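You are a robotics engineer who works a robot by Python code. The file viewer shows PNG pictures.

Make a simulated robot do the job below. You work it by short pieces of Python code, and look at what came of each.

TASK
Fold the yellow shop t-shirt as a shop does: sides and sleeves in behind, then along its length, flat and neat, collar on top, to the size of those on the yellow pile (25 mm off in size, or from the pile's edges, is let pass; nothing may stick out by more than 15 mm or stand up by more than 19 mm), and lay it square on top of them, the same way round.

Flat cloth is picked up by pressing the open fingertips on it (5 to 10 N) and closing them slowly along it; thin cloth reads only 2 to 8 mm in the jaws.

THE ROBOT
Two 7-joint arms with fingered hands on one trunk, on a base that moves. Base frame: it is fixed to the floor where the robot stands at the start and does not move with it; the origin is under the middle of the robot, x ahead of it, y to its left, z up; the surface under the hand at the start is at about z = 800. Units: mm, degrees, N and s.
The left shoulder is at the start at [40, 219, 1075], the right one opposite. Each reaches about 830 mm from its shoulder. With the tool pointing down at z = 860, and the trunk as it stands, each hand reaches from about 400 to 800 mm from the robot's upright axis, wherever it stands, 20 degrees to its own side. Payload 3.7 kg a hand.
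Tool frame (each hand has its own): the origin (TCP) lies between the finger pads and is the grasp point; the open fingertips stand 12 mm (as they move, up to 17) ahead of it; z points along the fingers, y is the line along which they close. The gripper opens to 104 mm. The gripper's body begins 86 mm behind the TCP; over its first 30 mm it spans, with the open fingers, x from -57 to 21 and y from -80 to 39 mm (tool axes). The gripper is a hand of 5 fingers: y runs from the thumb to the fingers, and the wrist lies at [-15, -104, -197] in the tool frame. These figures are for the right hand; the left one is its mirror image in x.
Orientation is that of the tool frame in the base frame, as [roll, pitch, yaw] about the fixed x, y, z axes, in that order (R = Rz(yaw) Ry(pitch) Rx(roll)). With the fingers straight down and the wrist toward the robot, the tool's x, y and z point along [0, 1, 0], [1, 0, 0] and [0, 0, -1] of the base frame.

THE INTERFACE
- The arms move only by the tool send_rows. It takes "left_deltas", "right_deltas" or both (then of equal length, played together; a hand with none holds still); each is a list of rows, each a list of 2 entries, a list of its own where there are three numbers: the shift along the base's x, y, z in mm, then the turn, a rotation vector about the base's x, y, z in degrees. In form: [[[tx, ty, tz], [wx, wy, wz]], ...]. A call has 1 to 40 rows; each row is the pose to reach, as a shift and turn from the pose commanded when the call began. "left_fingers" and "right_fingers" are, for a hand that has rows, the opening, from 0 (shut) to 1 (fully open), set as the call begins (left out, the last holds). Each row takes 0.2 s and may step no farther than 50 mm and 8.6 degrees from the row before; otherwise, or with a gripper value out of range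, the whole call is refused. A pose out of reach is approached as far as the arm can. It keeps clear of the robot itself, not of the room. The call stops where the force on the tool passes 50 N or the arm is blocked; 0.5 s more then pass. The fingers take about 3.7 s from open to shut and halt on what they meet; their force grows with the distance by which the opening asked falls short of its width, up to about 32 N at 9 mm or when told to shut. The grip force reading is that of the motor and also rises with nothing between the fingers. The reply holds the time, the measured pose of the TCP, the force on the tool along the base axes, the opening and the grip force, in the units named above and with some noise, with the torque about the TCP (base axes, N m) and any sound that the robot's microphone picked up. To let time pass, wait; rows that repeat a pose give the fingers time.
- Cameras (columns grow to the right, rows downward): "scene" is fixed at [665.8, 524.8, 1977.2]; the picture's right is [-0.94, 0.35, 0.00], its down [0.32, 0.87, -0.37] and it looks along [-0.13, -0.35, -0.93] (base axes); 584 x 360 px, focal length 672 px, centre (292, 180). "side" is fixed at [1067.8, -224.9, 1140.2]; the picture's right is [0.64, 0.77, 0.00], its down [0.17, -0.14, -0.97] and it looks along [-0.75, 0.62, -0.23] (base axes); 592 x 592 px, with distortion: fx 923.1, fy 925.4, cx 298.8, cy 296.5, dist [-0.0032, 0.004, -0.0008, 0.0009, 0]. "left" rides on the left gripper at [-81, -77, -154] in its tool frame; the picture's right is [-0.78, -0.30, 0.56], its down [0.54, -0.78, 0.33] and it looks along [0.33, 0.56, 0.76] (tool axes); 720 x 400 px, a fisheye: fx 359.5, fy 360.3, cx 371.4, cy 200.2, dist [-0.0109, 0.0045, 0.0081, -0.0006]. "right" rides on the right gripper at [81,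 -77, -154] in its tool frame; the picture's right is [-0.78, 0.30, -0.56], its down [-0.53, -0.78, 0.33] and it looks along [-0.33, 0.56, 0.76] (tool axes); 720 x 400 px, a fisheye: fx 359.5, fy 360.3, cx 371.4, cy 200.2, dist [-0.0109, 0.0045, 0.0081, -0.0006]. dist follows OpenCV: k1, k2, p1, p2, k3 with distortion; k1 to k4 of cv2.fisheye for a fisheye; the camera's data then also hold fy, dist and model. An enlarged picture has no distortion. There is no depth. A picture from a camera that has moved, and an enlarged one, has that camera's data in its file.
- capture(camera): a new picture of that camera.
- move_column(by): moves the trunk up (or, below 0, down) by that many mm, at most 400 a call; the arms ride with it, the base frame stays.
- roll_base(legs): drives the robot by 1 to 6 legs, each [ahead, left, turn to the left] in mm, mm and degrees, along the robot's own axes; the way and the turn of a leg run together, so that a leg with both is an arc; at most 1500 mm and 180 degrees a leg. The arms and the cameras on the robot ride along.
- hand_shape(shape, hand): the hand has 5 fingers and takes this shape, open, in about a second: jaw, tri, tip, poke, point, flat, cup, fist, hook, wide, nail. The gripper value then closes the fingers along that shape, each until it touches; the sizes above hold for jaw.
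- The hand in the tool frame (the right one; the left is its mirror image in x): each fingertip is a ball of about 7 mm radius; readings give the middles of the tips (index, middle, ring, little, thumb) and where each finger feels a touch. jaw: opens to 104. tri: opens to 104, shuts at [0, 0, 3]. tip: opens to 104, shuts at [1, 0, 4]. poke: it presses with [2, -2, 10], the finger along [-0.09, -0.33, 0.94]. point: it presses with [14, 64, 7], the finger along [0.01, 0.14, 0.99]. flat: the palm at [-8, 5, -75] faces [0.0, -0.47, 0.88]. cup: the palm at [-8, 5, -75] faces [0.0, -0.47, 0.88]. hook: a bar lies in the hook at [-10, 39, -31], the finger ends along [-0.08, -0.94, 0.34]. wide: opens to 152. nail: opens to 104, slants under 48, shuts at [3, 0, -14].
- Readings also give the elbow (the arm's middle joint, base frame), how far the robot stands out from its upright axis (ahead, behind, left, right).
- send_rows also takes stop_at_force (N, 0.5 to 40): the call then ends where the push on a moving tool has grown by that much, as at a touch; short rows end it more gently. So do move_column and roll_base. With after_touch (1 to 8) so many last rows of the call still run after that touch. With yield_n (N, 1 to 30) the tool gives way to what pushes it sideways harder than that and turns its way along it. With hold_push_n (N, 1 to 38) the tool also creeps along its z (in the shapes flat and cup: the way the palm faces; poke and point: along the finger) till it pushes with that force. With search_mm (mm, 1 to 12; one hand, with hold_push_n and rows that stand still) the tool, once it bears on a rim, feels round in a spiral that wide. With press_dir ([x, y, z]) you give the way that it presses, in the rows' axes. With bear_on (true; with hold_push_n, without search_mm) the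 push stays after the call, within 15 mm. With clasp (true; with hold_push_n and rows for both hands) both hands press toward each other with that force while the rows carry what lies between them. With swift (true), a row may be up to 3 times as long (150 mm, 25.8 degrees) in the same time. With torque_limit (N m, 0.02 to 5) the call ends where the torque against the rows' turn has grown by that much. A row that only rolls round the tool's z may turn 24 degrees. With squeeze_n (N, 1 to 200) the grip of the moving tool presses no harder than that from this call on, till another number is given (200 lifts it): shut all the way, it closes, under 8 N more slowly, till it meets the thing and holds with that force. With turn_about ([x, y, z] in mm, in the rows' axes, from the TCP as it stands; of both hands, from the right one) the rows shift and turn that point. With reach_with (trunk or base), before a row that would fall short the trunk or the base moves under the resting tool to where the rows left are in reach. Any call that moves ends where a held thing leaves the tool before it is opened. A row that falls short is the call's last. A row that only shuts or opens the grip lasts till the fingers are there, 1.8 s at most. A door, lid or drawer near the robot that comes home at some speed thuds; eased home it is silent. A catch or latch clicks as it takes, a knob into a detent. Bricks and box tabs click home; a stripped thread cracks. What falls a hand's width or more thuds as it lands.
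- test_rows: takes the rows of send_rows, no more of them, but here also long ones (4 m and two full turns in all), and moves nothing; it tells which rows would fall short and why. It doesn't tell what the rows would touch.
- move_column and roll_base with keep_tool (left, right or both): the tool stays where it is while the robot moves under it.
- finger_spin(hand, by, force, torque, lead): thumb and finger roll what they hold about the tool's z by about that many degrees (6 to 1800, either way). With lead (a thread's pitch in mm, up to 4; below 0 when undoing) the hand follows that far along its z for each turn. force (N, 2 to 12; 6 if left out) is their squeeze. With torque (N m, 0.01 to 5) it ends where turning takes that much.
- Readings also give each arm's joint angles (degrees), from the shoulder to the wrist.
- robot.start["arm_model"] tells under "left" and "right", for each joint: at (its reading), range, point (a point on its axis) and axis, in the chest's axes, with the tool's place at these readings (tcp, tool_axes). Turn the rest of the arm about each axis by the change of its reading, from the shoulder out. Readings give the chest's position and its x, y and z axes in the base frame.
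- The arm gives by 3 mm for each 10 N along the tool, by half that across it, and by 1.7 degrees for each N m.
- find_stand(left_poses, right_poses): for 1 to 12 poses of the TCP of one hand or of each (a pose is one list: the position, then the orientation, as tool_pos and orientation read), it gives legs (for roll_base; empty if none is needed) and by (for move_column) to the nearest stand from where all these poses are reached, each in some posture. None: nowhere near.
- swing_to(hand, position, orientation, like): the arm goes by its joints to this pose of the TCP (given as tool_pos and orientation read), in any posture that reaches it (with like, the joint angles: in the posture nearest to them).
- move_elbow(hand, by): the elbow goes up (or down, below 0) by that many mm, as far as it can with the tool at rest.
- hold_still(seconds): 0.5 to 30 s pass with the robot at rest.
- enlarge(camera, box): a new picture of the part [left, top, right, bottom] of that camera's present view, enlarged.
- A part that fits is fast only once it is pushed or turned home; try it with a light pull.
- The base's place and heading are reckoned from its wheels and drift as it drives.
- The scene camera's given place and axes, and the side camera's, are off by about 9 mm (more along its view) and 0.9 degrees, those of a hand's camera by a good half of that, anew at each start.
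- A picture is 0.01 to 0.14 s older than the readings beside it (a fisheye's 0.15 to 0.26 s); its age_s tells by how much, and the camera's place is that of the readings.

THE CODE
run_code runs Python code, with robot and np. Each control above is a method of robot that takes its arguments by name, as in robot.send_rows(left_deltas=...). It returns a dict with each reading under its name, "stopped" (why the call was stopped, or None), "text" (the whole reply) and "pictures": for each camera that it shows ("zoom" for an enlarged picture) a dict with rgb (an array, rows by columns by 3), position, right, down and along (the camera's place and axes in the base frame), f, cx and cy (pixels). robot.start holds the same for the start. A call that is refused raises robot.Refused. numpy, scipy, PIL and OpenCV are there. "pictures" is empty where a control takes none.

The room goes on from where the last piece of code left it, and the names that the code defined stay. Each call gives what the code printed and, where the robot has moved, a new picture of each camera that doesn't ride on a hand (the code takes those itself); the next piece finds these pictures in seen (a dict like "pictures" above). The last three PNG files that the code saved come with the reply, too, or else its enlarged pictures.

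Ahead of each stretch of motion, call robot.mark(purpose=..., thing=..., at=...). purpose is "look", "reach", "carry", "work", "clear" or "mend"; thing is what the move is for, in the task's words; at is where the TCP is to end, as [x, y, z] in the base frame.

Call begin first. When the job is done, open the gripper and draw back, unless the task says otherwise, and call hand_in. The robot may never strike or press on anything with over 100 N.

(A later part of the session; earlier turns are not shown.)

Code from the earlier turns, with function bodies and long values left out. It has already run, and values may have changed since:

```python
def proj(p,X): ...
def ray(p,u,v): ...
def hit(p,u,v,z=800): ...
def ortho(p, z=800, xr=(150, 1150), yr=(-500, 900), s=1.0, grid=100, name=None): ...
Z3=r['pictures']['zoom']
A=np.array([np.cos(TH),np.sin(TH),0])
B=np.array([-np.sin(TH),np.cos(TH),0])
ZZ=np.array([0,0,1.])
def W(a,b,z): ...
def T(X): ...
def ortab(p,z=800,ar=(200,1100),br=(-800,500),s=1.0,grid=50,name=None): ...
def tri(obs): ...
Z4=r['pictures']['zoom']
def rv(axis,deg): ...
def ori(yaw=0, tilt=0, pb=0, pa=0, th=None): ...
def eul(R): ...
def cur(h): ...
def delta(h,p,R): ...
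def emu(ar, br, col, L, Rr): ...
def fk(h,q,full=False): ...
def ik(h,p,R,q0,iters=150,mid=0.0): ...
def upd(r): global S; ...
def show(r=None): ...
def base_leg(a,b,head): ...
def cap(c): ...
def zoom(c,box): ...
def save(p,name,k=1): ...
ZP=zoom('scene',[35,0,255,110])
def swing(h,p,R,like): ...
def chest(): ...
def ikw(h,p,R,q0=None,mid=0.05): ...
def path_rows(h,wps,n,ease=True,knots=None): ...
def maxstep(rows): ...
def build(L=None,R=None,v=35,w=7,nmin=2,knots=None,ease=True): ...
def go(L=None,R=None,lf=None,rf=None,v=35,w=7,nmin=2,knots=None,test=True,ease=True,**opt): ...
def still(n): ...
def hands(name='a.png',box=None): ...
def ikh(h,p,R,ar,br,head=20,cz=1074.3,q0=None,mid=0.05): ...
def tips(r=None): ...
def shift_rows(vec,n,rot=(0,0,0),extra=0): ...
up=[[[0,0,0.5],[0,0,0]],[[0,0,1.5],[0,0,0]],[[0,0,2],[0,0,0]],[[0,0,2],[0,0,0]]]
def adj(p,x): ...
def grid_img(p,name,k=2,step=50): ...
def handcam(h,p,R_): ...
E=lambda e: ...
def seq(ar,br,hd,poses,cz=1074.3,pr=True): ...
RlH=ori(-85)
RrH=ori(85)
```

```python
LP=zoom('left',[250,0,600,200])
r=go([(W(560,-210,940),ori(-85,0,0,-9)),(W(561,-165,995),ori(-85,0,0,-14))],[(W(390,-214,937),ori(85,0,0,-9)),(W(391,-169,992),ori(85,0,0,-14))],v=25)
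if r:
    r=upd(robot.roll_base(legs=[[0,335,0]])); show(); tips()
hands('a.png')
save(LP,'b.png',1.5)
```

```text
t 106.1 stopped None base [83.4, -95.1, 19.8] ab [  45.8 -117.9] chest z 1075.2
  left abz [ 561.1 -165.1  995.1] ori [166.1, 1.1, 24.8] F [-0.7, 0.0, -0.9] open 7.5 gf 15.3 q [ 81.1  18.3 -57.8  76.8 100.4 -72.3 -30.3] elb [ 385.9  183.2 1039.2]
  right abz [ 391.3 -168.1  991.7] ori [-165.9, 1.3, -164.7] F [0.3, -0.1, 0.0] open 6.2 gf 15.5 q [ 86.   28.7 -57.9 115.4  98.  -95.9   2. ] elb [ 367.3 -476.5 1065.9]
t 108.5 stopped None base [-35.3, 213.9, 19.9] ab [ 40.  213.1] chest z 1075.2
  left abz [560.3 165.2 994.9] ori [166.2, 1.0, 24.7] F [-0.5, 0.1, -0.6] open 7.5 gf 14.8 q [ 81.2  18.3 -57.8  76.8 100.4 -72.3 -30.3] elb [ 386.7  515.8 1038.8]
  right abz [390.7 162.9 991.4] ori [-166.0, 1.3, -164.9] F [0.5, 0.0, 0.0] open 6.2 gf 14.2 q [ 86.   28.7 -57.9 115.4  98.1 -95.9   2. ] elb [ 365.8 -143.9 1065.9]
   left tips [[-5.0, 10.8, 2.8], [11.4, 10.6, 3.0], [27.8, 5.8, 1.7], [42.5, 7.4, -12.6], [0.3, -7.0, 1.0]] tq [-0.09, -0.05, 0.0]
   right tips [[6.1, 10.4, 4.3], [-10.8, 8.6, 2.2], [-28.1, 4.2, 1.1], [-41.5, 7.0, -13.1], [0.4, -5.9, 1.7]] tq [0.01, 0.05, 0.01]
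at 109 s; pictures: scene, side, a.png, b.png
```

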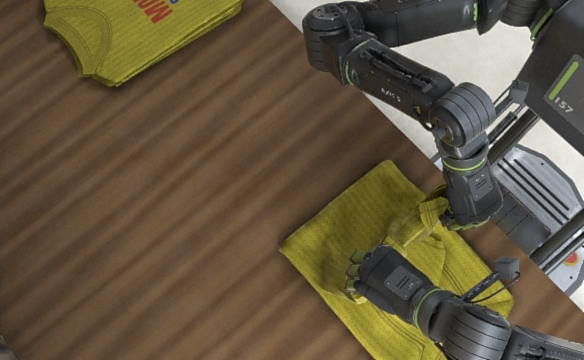

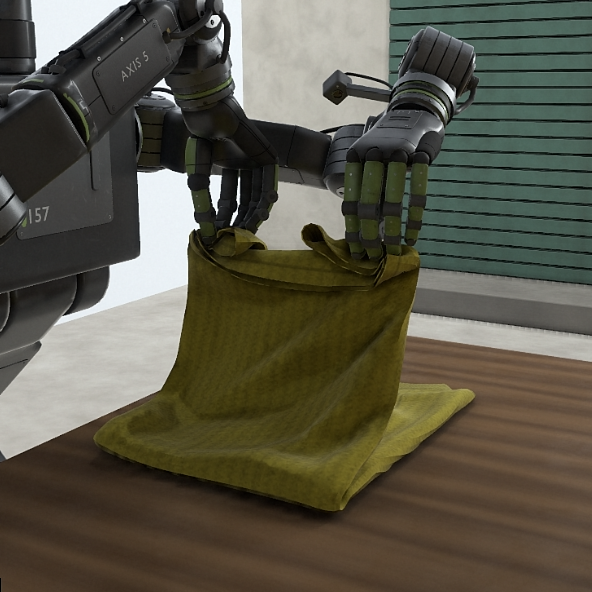

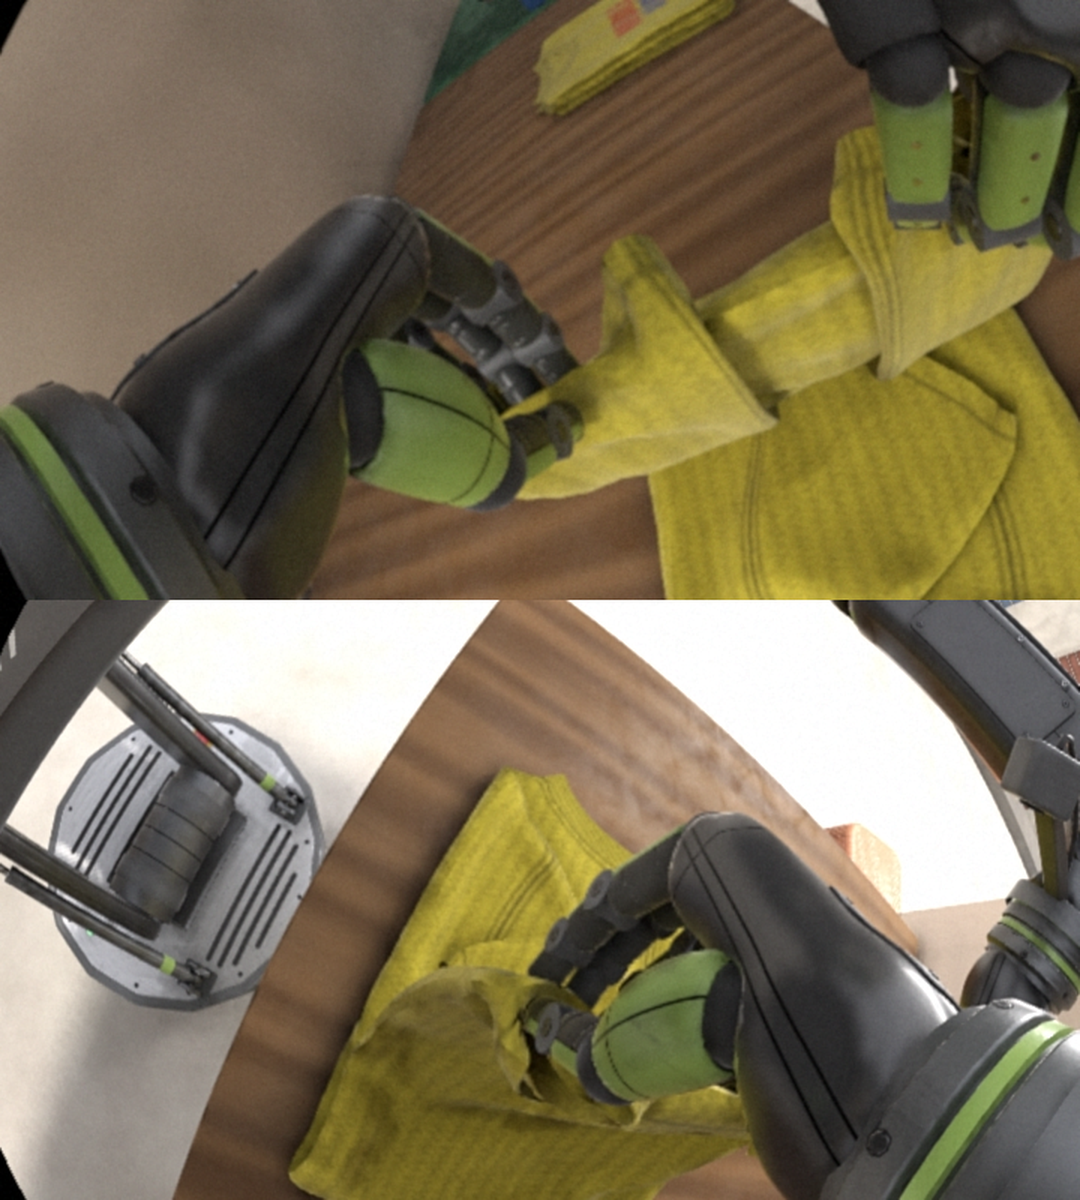

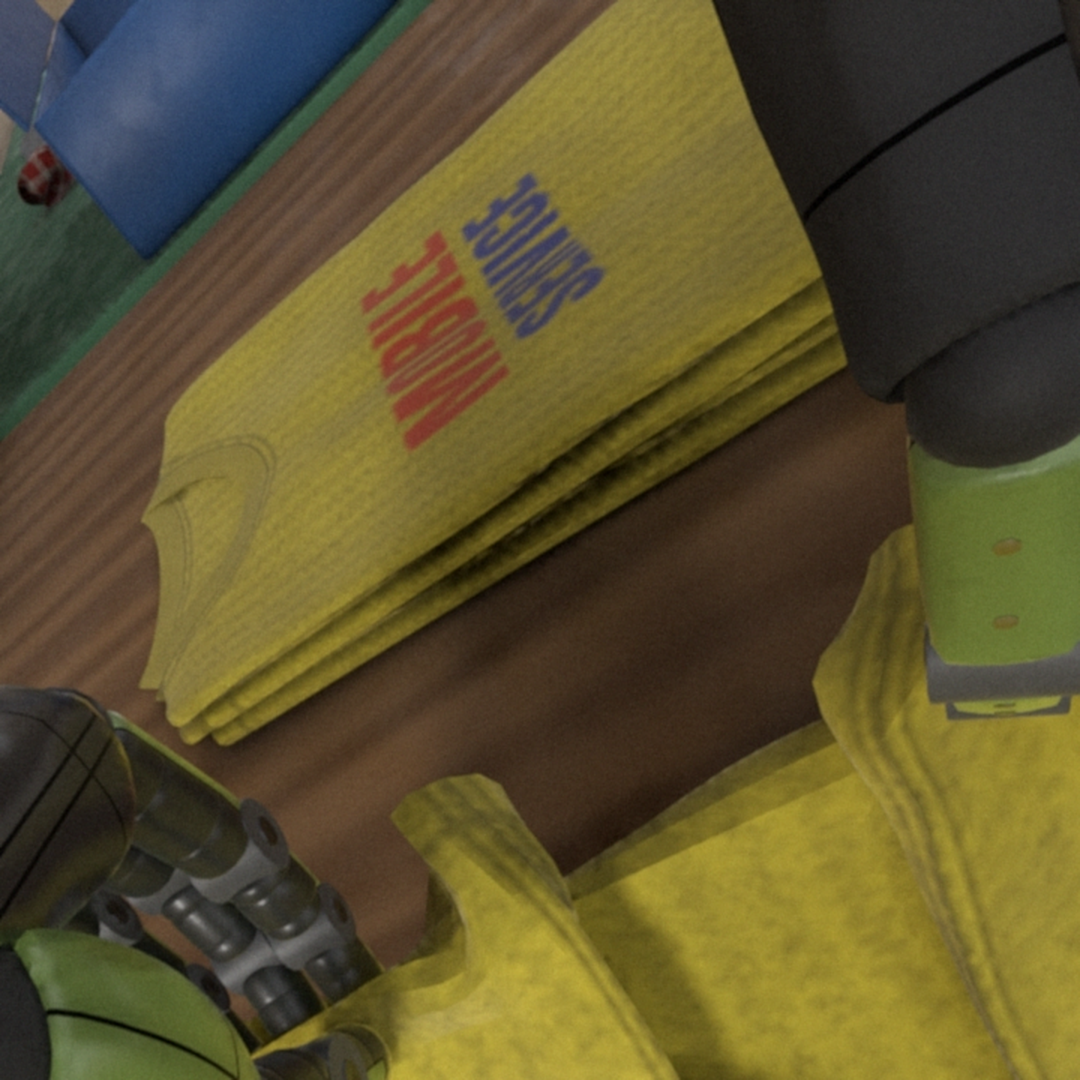

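```python
ortab(zoom('scene',[260,120,560,360]),810,(280,680),(-100,420),2.2,grid=20,name='c.png')
# pile: same points in the scene enlargement (ZP, 2x) and the first right-hand enlargement (Z3)
for nm,a_,b_ in [('M top',(637,124),(217,420)),('M foot',(735,62),(221,498)),('collar tip',(257,391),(194,155))]:
    X,e=tri([(ZP,a_[0]/2,a_[1]/2),(Z3,b_[0],b_[1])]); print(nm,T(X),np.round(e,1))
for nm,a_,b_ in [('M top',(637,124),(412,450)),('M foot',(735,62),(509,372)),('collar tip L',(257,391),(140,688)),('collar tip R',(47,133),(143,520))]:
    X,e=tri([(ZP,a_[0]/2,a_[1]/2),(LP,b_[0]/1.5,b_[1]/1.5)]); print(nm,T(X),np.round(e,1))
print('table-level corner',T(hit(LP,228/1.5,744/1.5,803)))
ortab(Z4,832,(280,700),(-760,-380),2.4,grid=20,name='a.png')
```

```text
M top [ 501.6 -526.7  811.5] [6.3 6.3]
M foot [ 456.7 -525.3  811.9] [6.7 6.7]
collar tip [ 678.7 -518.7  815. ] [6.7 6.7]
M top [ 503.2 -521.9  824. ] [3.3 3.3]
M foot [ 456.  -522.2  823.4] [1.7 1.7]
collar tip L [ 678.8 -521.6  814.9] [4.8 4.8]
collar tip R [ 674.6 -676.9  809.3] [2.2 2.2]
table-level corner [ 637.9 -451.9  803. ]
at 109 s; pictures: c.png, a.png
```

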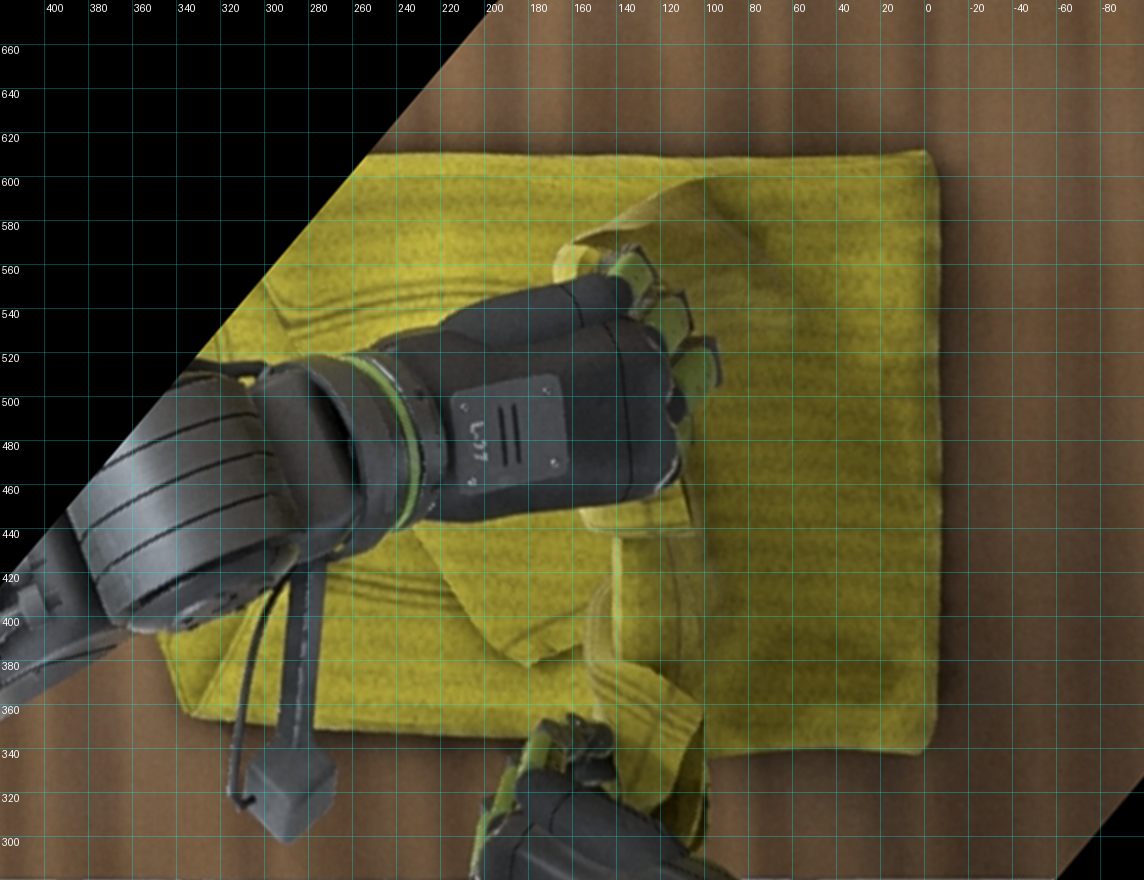

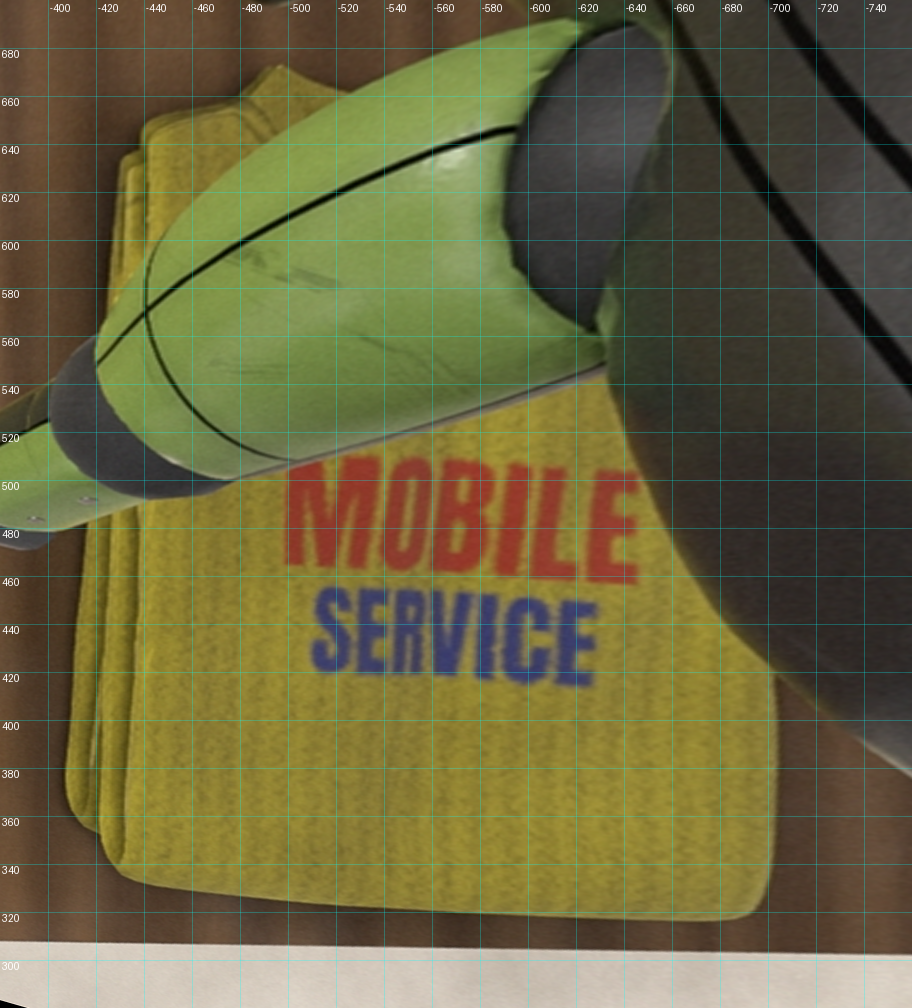

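```python
R1=zoom('right',[200,60,480,340]); L1=zoom('left',[330,250,720,400])
ortab(R1,810,(280,560),(120,440),3,grid=20,name='a.png')
ortab(L1,812,(300,660),(60,440),2.5,grid=20,name='b.png')
```

```text
at 109 s; pictures: a.png, b.png
```

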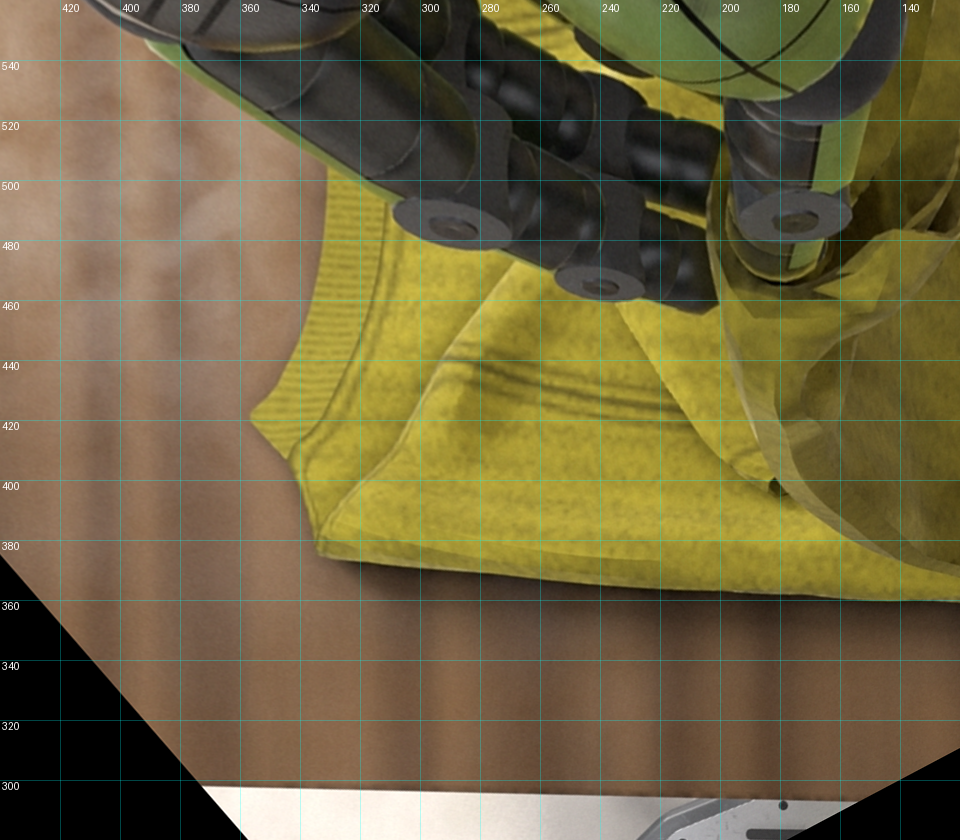

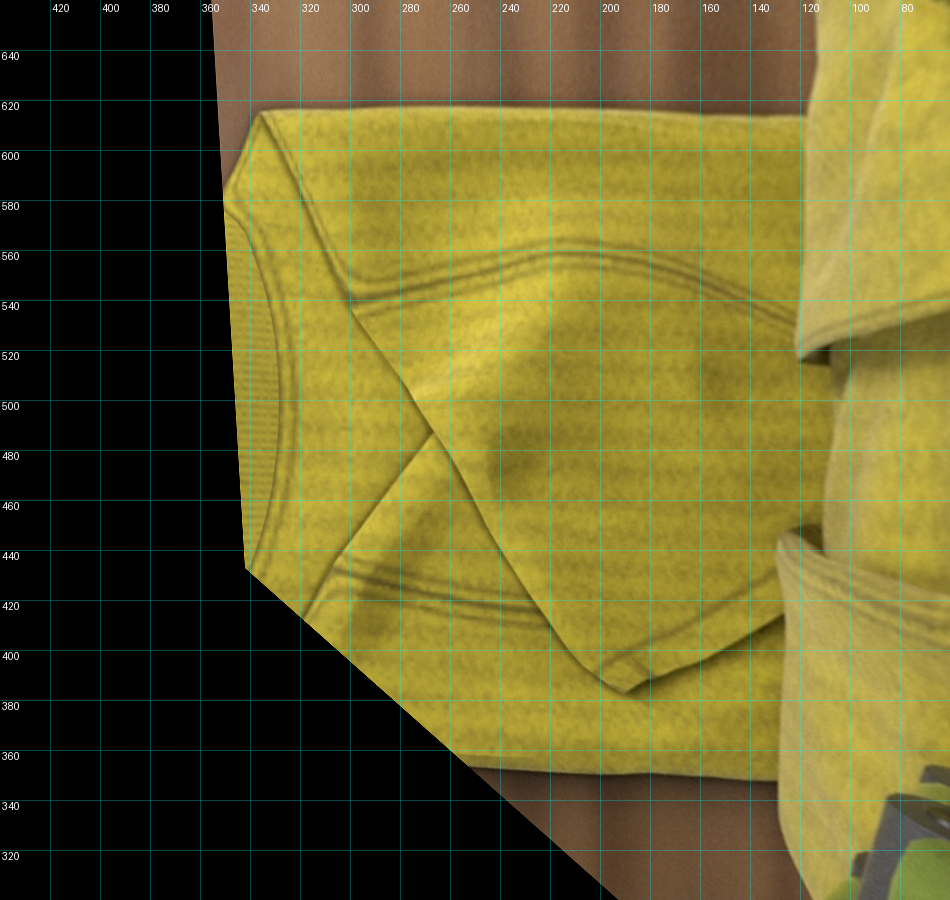

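```python
RlL=ori(-85,0,0,-42); RrL=ori(85,0,0,-45)
r=go([(W(567,228,935),ori(-85,0,0,-26)),(W(572,272,862),RlL)],[(W(397,226,932),ori(85,0,0,-28)),(W(402,270,859),RrL)],v=22); tips()
hands('a.png')
ortab(zoom('scene',[260,120,560,360]),815,(280,680),(-100,420),2.2,grid=20,name='c.png')
save(zoom('side',[100,270,500,560]),'b.png',1.7)
```

```text
t 112.3 stopped None base [-35.4, 214.2, 19.9] ab [ 40.  213.4] chest z 1074.8
  left abz [571.6 273.8 862.5] ori [138.1, 3.2, 23.7] F [-0.6, -0.5, -0.7] open 7.3 gf 15.0 q [ 47.9  30.  -38.5  73.2 120.5 -67.6 -70.1] elb [301.5 579.9 899.1]
  right abz [401.4 271.9 858.7] ori [-135.1, 3.7, -163.6] F [0.5, -0.1, 0.3] open 3.9 gf 14.9 q [ 90.8  -5.1 -91.1  87.   87.9 -97.1   5.6] elb [ 394.2   41.5 1080. ]
   left tips [[-5.0, 10.8, 2.8], [11.4, 10.6, 3.0], [27.8, 5.8, 1.7], [42.5, 7.4, -12.6], [0.3, -7.0, 1.0]] tq [-0.17, -0.05, 0.03]
   right tips [[6.1, 10.4, 4.3], [-11.4, 9.0, 4.0], [-28.9, 3.8, 1.0], [-42.5, 5.3, -12.3], [0.2, -4.7, 2.0]] tq [0.04, 0.06, -0.01]
at 115 s; pictures: scene, side, a.png, c.png, b.png
```

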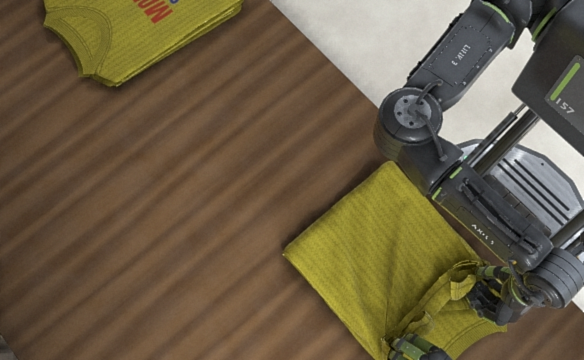

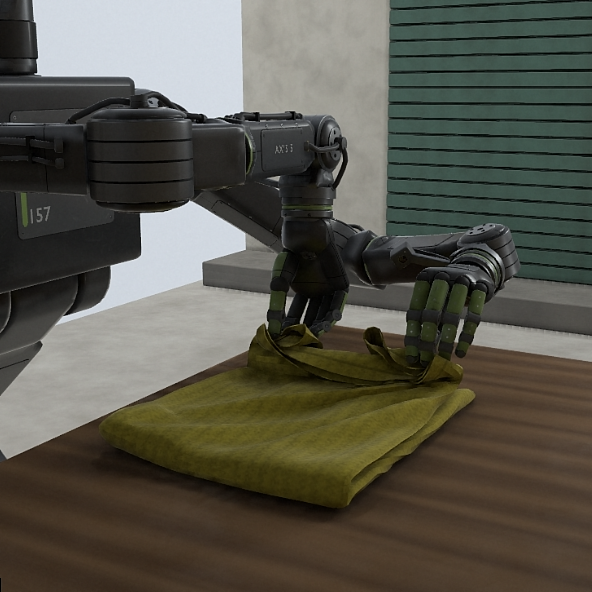

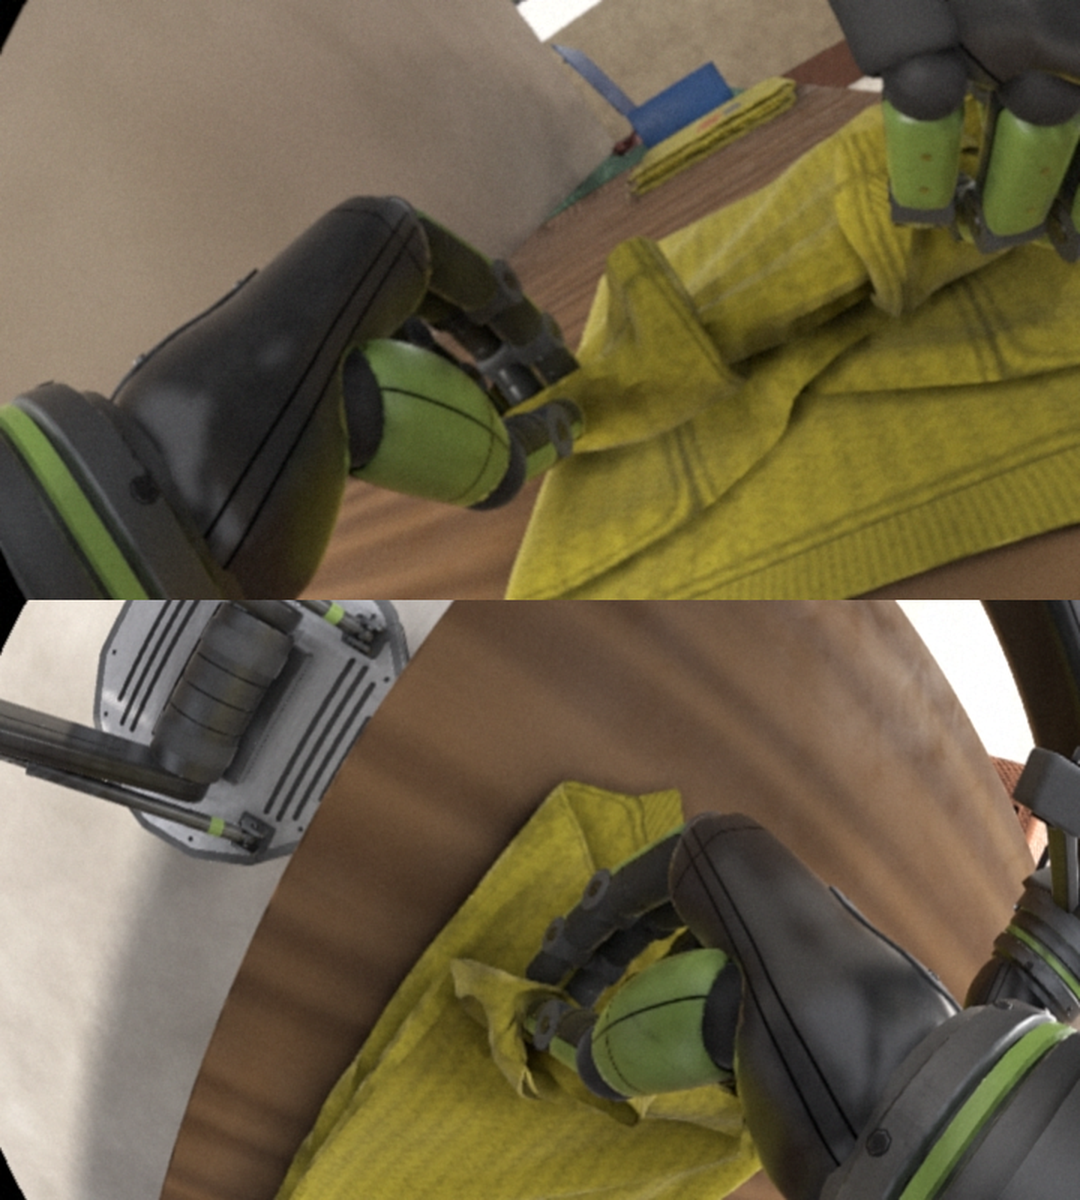

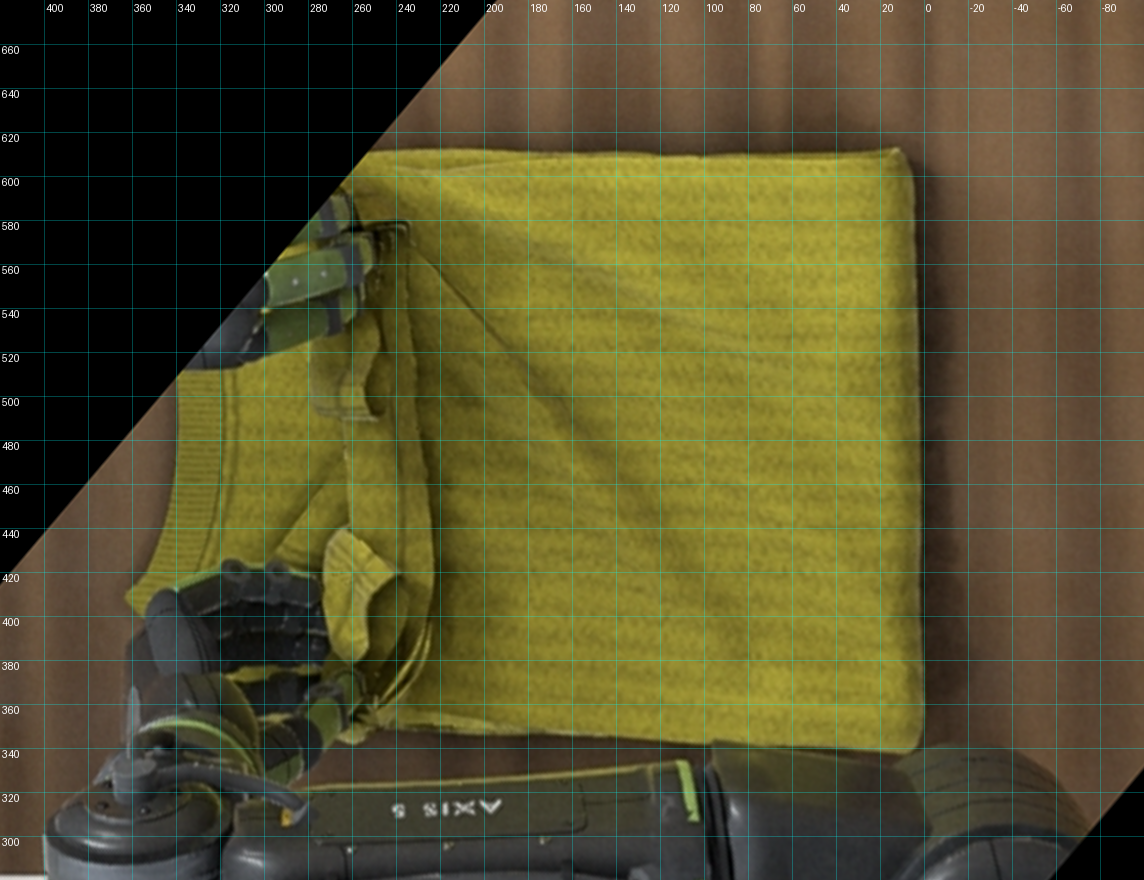

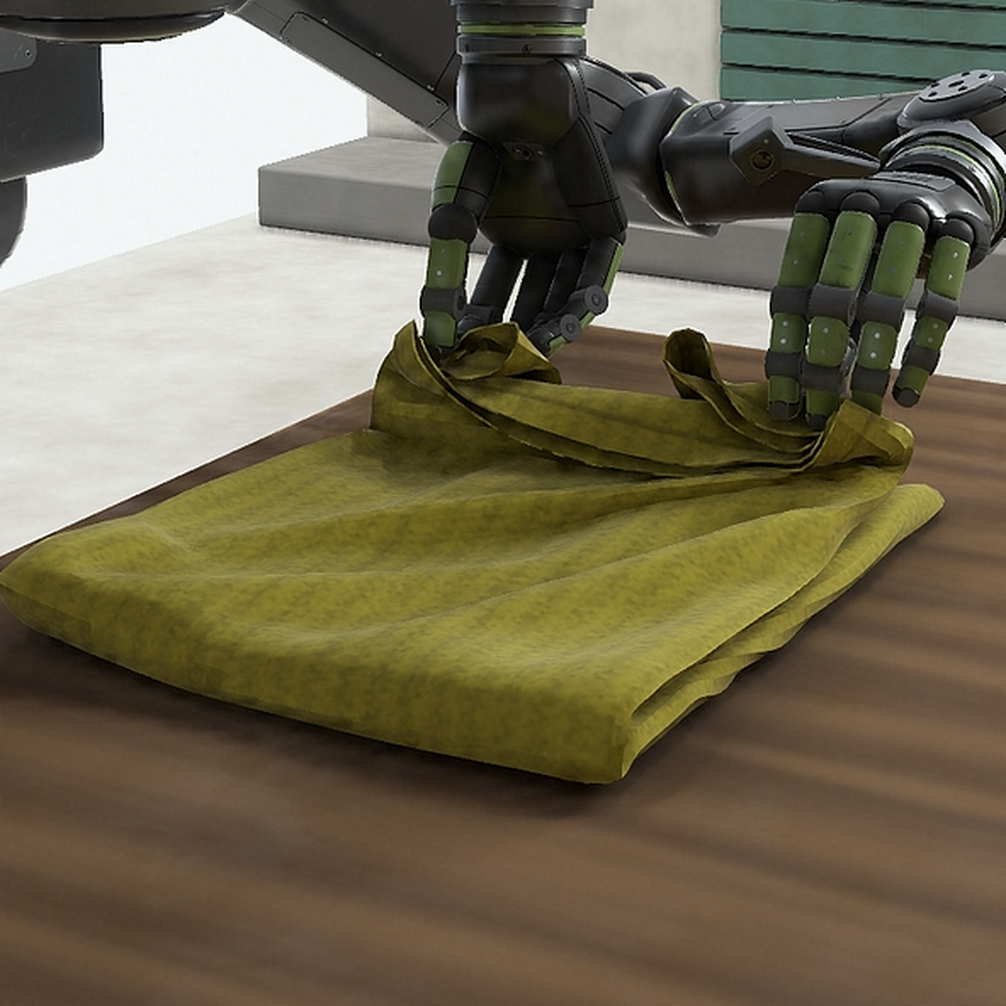

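```python
r=go([(W(572,277,844),ori(-85,0,0,-45))],[(W(402,275,842),RrL)],v=10)
if r:
    robot.mark(purpose='clear',thing='yellow t-shirt, hem',at=list(map(float,W(572,385,900))))
    pl0,Rl0=cur('left'); pr0,Rr0=cur('right')
    r=go([(pl0+[0,0,0.5],Rl0),(W(570,280,841),ori(-85,0,0,-12)),(W(568,315,841),ori(-85,0,0,5)),(W(566,362,839),ori(-85,0,0,8)),(W(566,385,900),ori(-85,0,0,5))],
     [(pr0+[0,0,0.5],Rr0),(W(404,280,836),ori(85,0,0,-15)),(W(408,315,836),ori(85,0,0,0)),(W(410,362,834),ori(85,0,0,0)),(W(410,380,900),ori(85,0,0,0))],
     lf=0.32,rf=0.32,knots=[0.1,0.38,0.58,0.8,1],nmin=20)
hands('a.png')
ortab(zoom('scene',[260,120,560,360]),815,(280,680),(-100,420),2.2,grid=20,name='c.png')
save(zoom('side',[100,270,500,560]),'b.png',1.7)
```

```text
t 116.7 stopped None base [-35.4, 214.2, 19.9] ab [ 40.  213.4] chest z 1074.7
  left abz [571.9 276.6 843.6] ori [135.0, 3.5, 23.7] F [-0.5, -0.5, 0.1] open 7.3 gf 14.5 q [ 45.8  29.1 -38.2  69.7 124.1 -68.2 -75.8] elb [296.  576.6 889.1]
  right abz [401.8 275.1 842.4] ori [-135.0, 3.7, -163.6] F [0.4, -0.2, 0.3] open 3.9 gf 14.8 q [ 89.2  -5.7 -92.4  86.1  86.4 -95.8   5.5] elb [ 393.4   46.2 1070.1]
t 122.1 stopped None base [-35.4, 214.2, 19.9] ab [ 40.  213.4] chest z 1076.0
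  left abz [566.2 385.6 900.5] ori [-175.1, -0.5, 25.1] F [-0.1, 0.0, -0.2] open 33.3 gf 0.1 q [ 74.3  39.2 -58.   81.   97.1 -86.7 -45.9] elb [ 332.1  620.  1018. ]
  right abz [410.7 379.7 899.8] ori [-179.9, -0.3, -164.4] F [0.2, 0.0, 0.2] open 32.5 gf 0.2 q [ 81.4   4.7 -76.8  96.5  80.1 -66.3   4.5] elb [ 394.5  -12.8 1034. ]
at 122 s; pictures: scene, side, a.png, c.png, b.png
```

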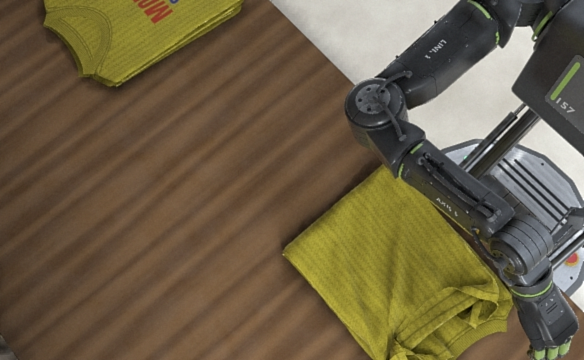

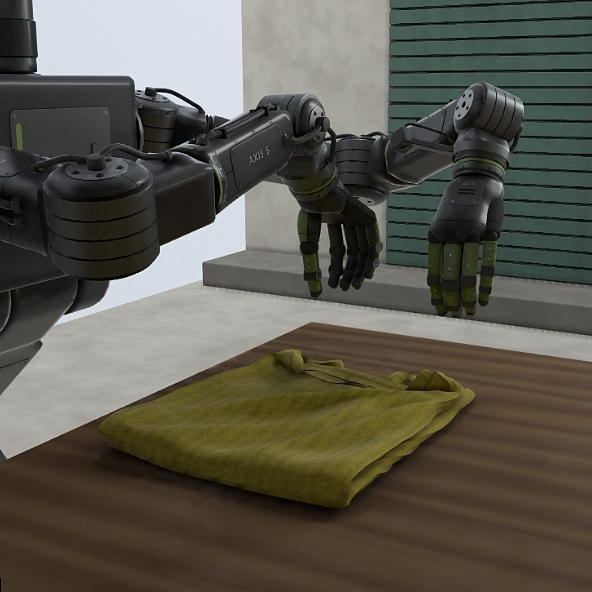

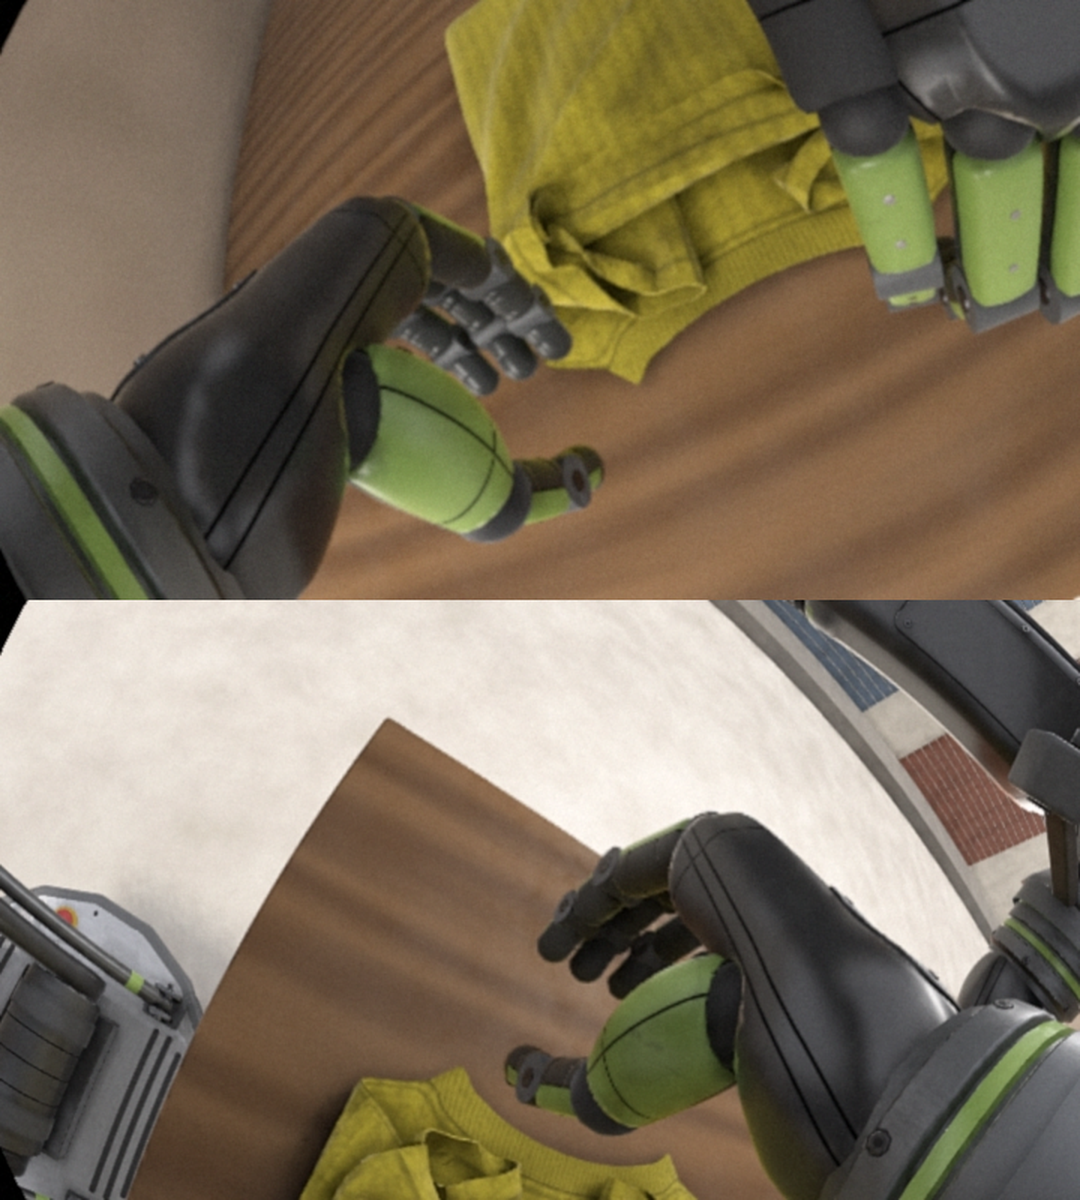

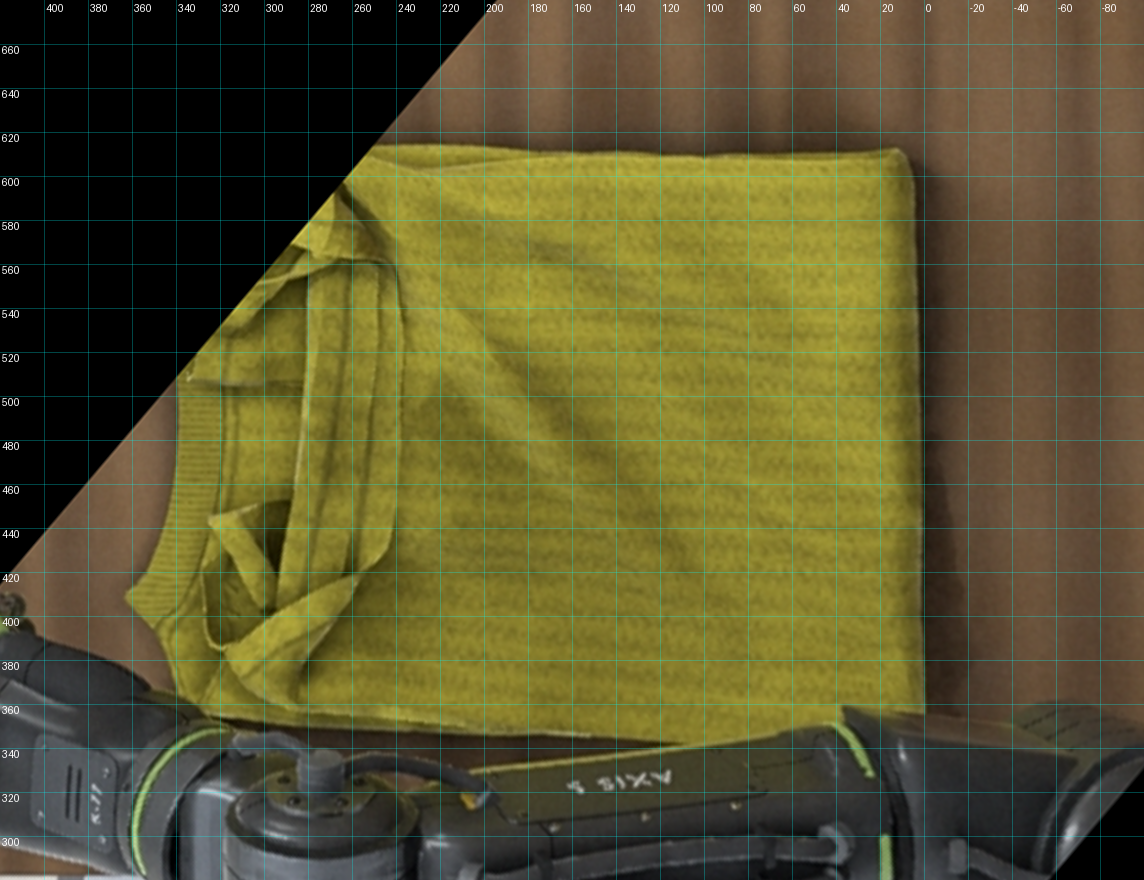

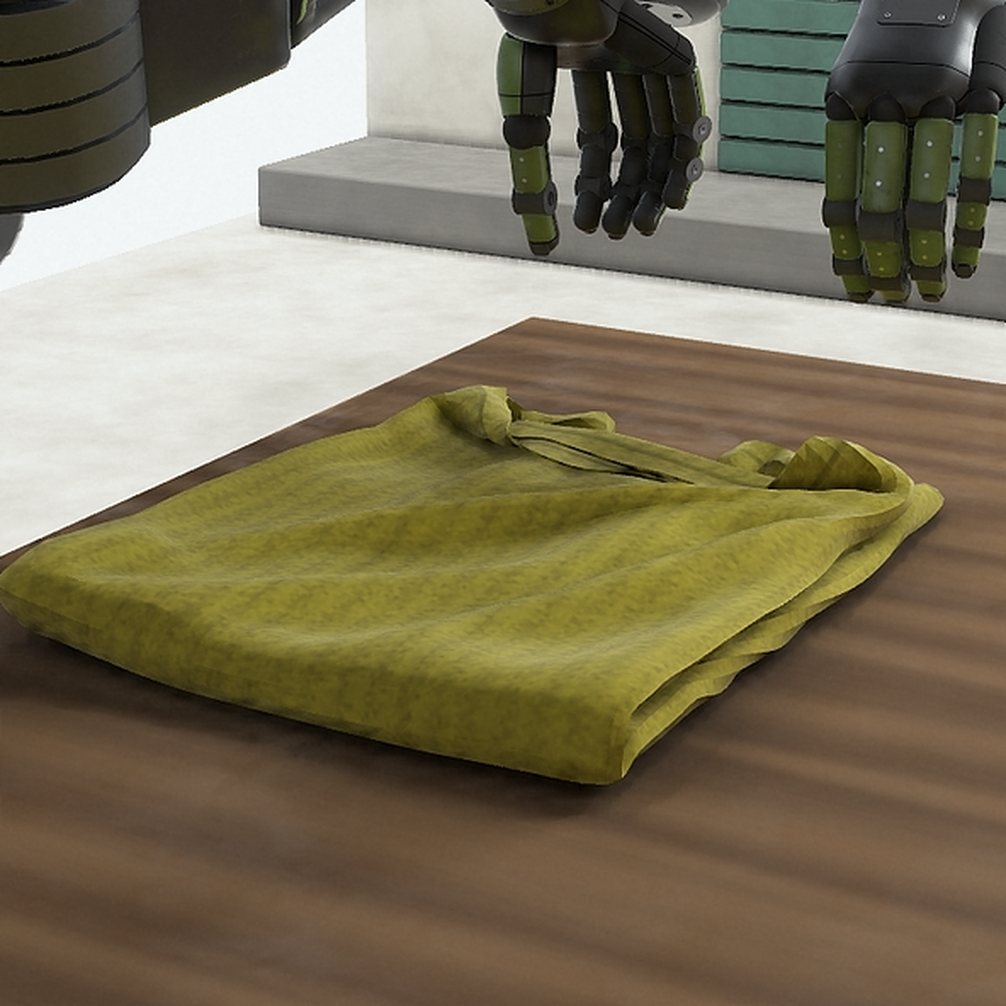

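```python
robot.mark(purpose='mend',thing='yellow t-shirt, folded-back hem',at=list(map(float,W(482,272,820))))
RrS=ori(90,1.0)
r=go(R=[(W(465,260,885),RrS),(W(482,219,850),RrS),(W(482,219,826),RrS)],rf=0.02,knots=[0.5,0.78,1],nmin=9)
r=upd(robot.send_rows(right_deltas=still(5),hold_push_n=3)); show(); tips()
hands('a.png',[200,60,560,400])
```

```text
t 124.3 stopped None base [-35.4, 214.2, 19.9] ab [ 40.  213.4] chest z 1075.0
  left abz [566.3 385.1 900.3] ori [-175.1, -0.5, 25.1] F [-0.3, -0.1, -0.4] open 33.3 gf 0.0 q [ 74.4  39.2 -58.   81.   97.1 -86.8 -45.9] elb [ 332.1  619.9 1016.9]
  right abz [481.3 218.1 826. ] ori [179.0, -0.1, -160.3] F [0.3, 0.0, 0.5] open 1.8 gf 0.0 q [ 70.3  29.2 -73.2  97.6  90.7 -64.4 -28. ] elb [ 351.  -143.6  984. ]
t 125.6 stopped None base [-35.4, 214.2, 19.9] ab [ 40.  213.4] chest z 1075.0
  left abz [566.3 385.1 900.2] ori [-175.1, -0.5, 25.1] F [-0.4, -0.1, -0.4] open 33.3 gf 0.0 q [ 74.4  39.2 -58.   81.   97.1 -86.8 -45.9] elb [ 332.1  619.9 1016.9]
  right abz [481.7 218.  821.8] ori [179.0, -0.1, -160.2] F [0.3, -0.1, 0.9] open 1.8 gf 0.1 q [ 69.8  29.2 -73.4  97.4  90.4 -64.2 -28.4] elb [ 350.  -143.6  981.9]
   left tips [[-5.8, 22.8, 3.8], [11.6, 24.8, 4.6], [28.2, 24.1, -0.1], [42.8, 26.1, -12.4], [0.0, -24.8, 3.5]] tq [-0.01, -0.07, 0.03]
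   right tips [[6.7, 7.5, 3.8], [-11.5, 7.2, 3.4], [-27.5, 8.0, 0.7], [-43.8, 9.9, -12.4], [0.0, -10.1, 2.8]] tq [-0.01, 0.03, 0.02]
at 126 s; pictures: scene, side, a.png
```

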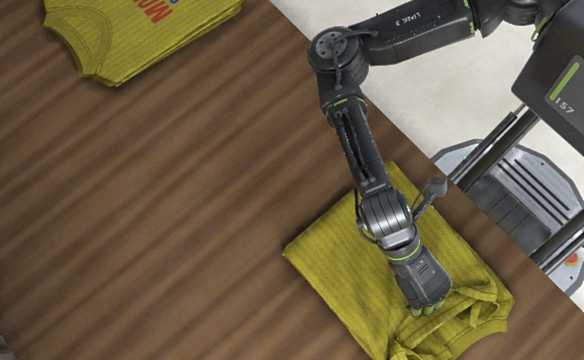

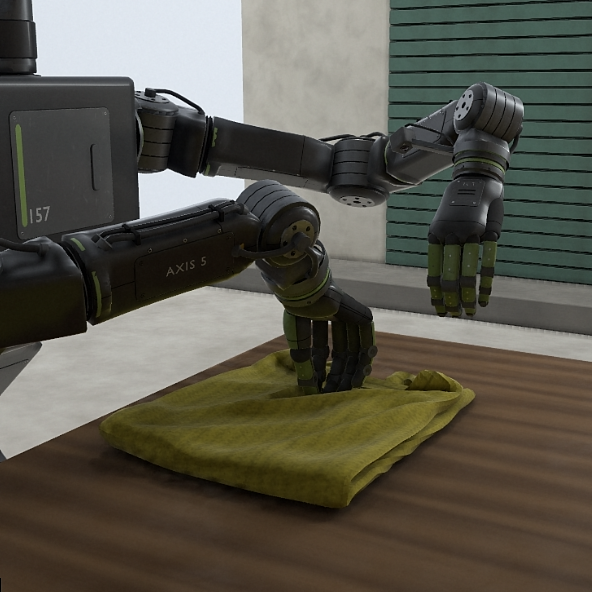

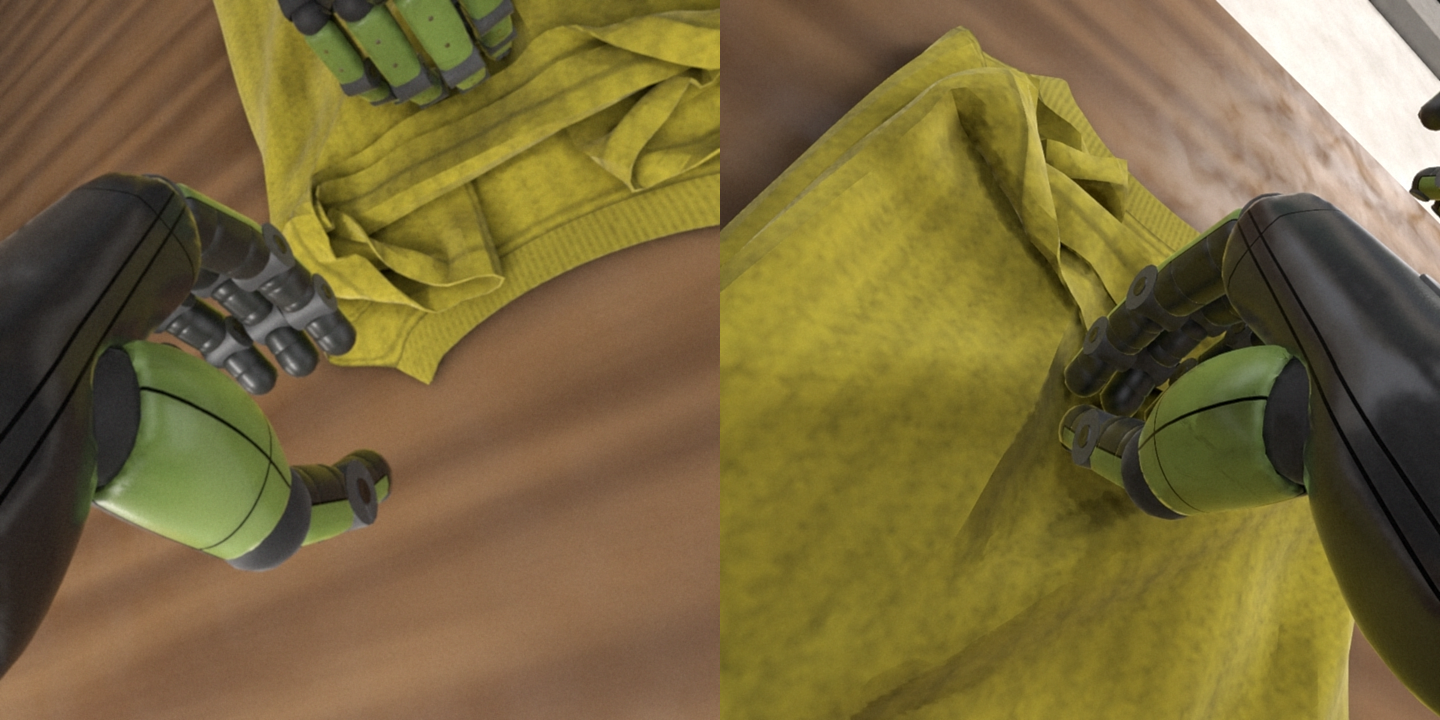

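```python
rows=[]
for i in range(19):
    d=min(51,2.8*(i+0.3)); rows.append([list(map(float,B*d+ZZ*(-3+0.012*d))),list(map(float,A*min(1.0,0.3*(i+1))))])
r=upd(robot.send_rows(right_deltas=rows,right_fingers=1.0,hold_push_n=2.5)); show(); tips()
hands('a.png',[200,60,560,400])
ortab(zoom('scene',[260,120,560,360]),815,(280,680),(-100,420),2.2,grid=20,name='c.png')
```

```text
t 133.3 stopped None base [-35.4, 214.2, 19.9] ab [ 40.  213.4] chest z 1075.0
  left abz [566.5 385.5 900. ] ori [-175.1, -0.5, 25.1] F [-0.3, 0.0, -0.2] open 33.3 gf 0.0 q [ 74.4  39.2 -58.   80.9  97.1 -86.8 -45.9] elb [ 332.1  619.9 1016.9]
  right abz [481.9 269.7 815.8] ori [178.1, 0.2, -160.2] F [0.5, -0.8, 1.3] open 97.8 gf 0.2 q [ 69.6  21.4 -74.6  93.1  86.7 -62.3 -25. ] elb [ 364.4 -103.9  975. ]
   left tips [[-5.8, 22.8, 3.8], [11.6, 24.8, 4.6], [28.2, 24.1, -0.1], [42.8, 26.1, -12.4], [0.0, -24.8, 3.5]] tq [0.0, -0.06, 0.02]
   right tips [[6.2, 59.5, 3.1], [-10.5, 59.1, 4.2], [-27.4, 59.5, 0.4], [-41.0, 55.6, -18.7], [0.6, -64.2, -1.8]] tq [-0.06, 0.0, 0.01]
at 135 s; pictures: scene, side, a.png, c.png
```

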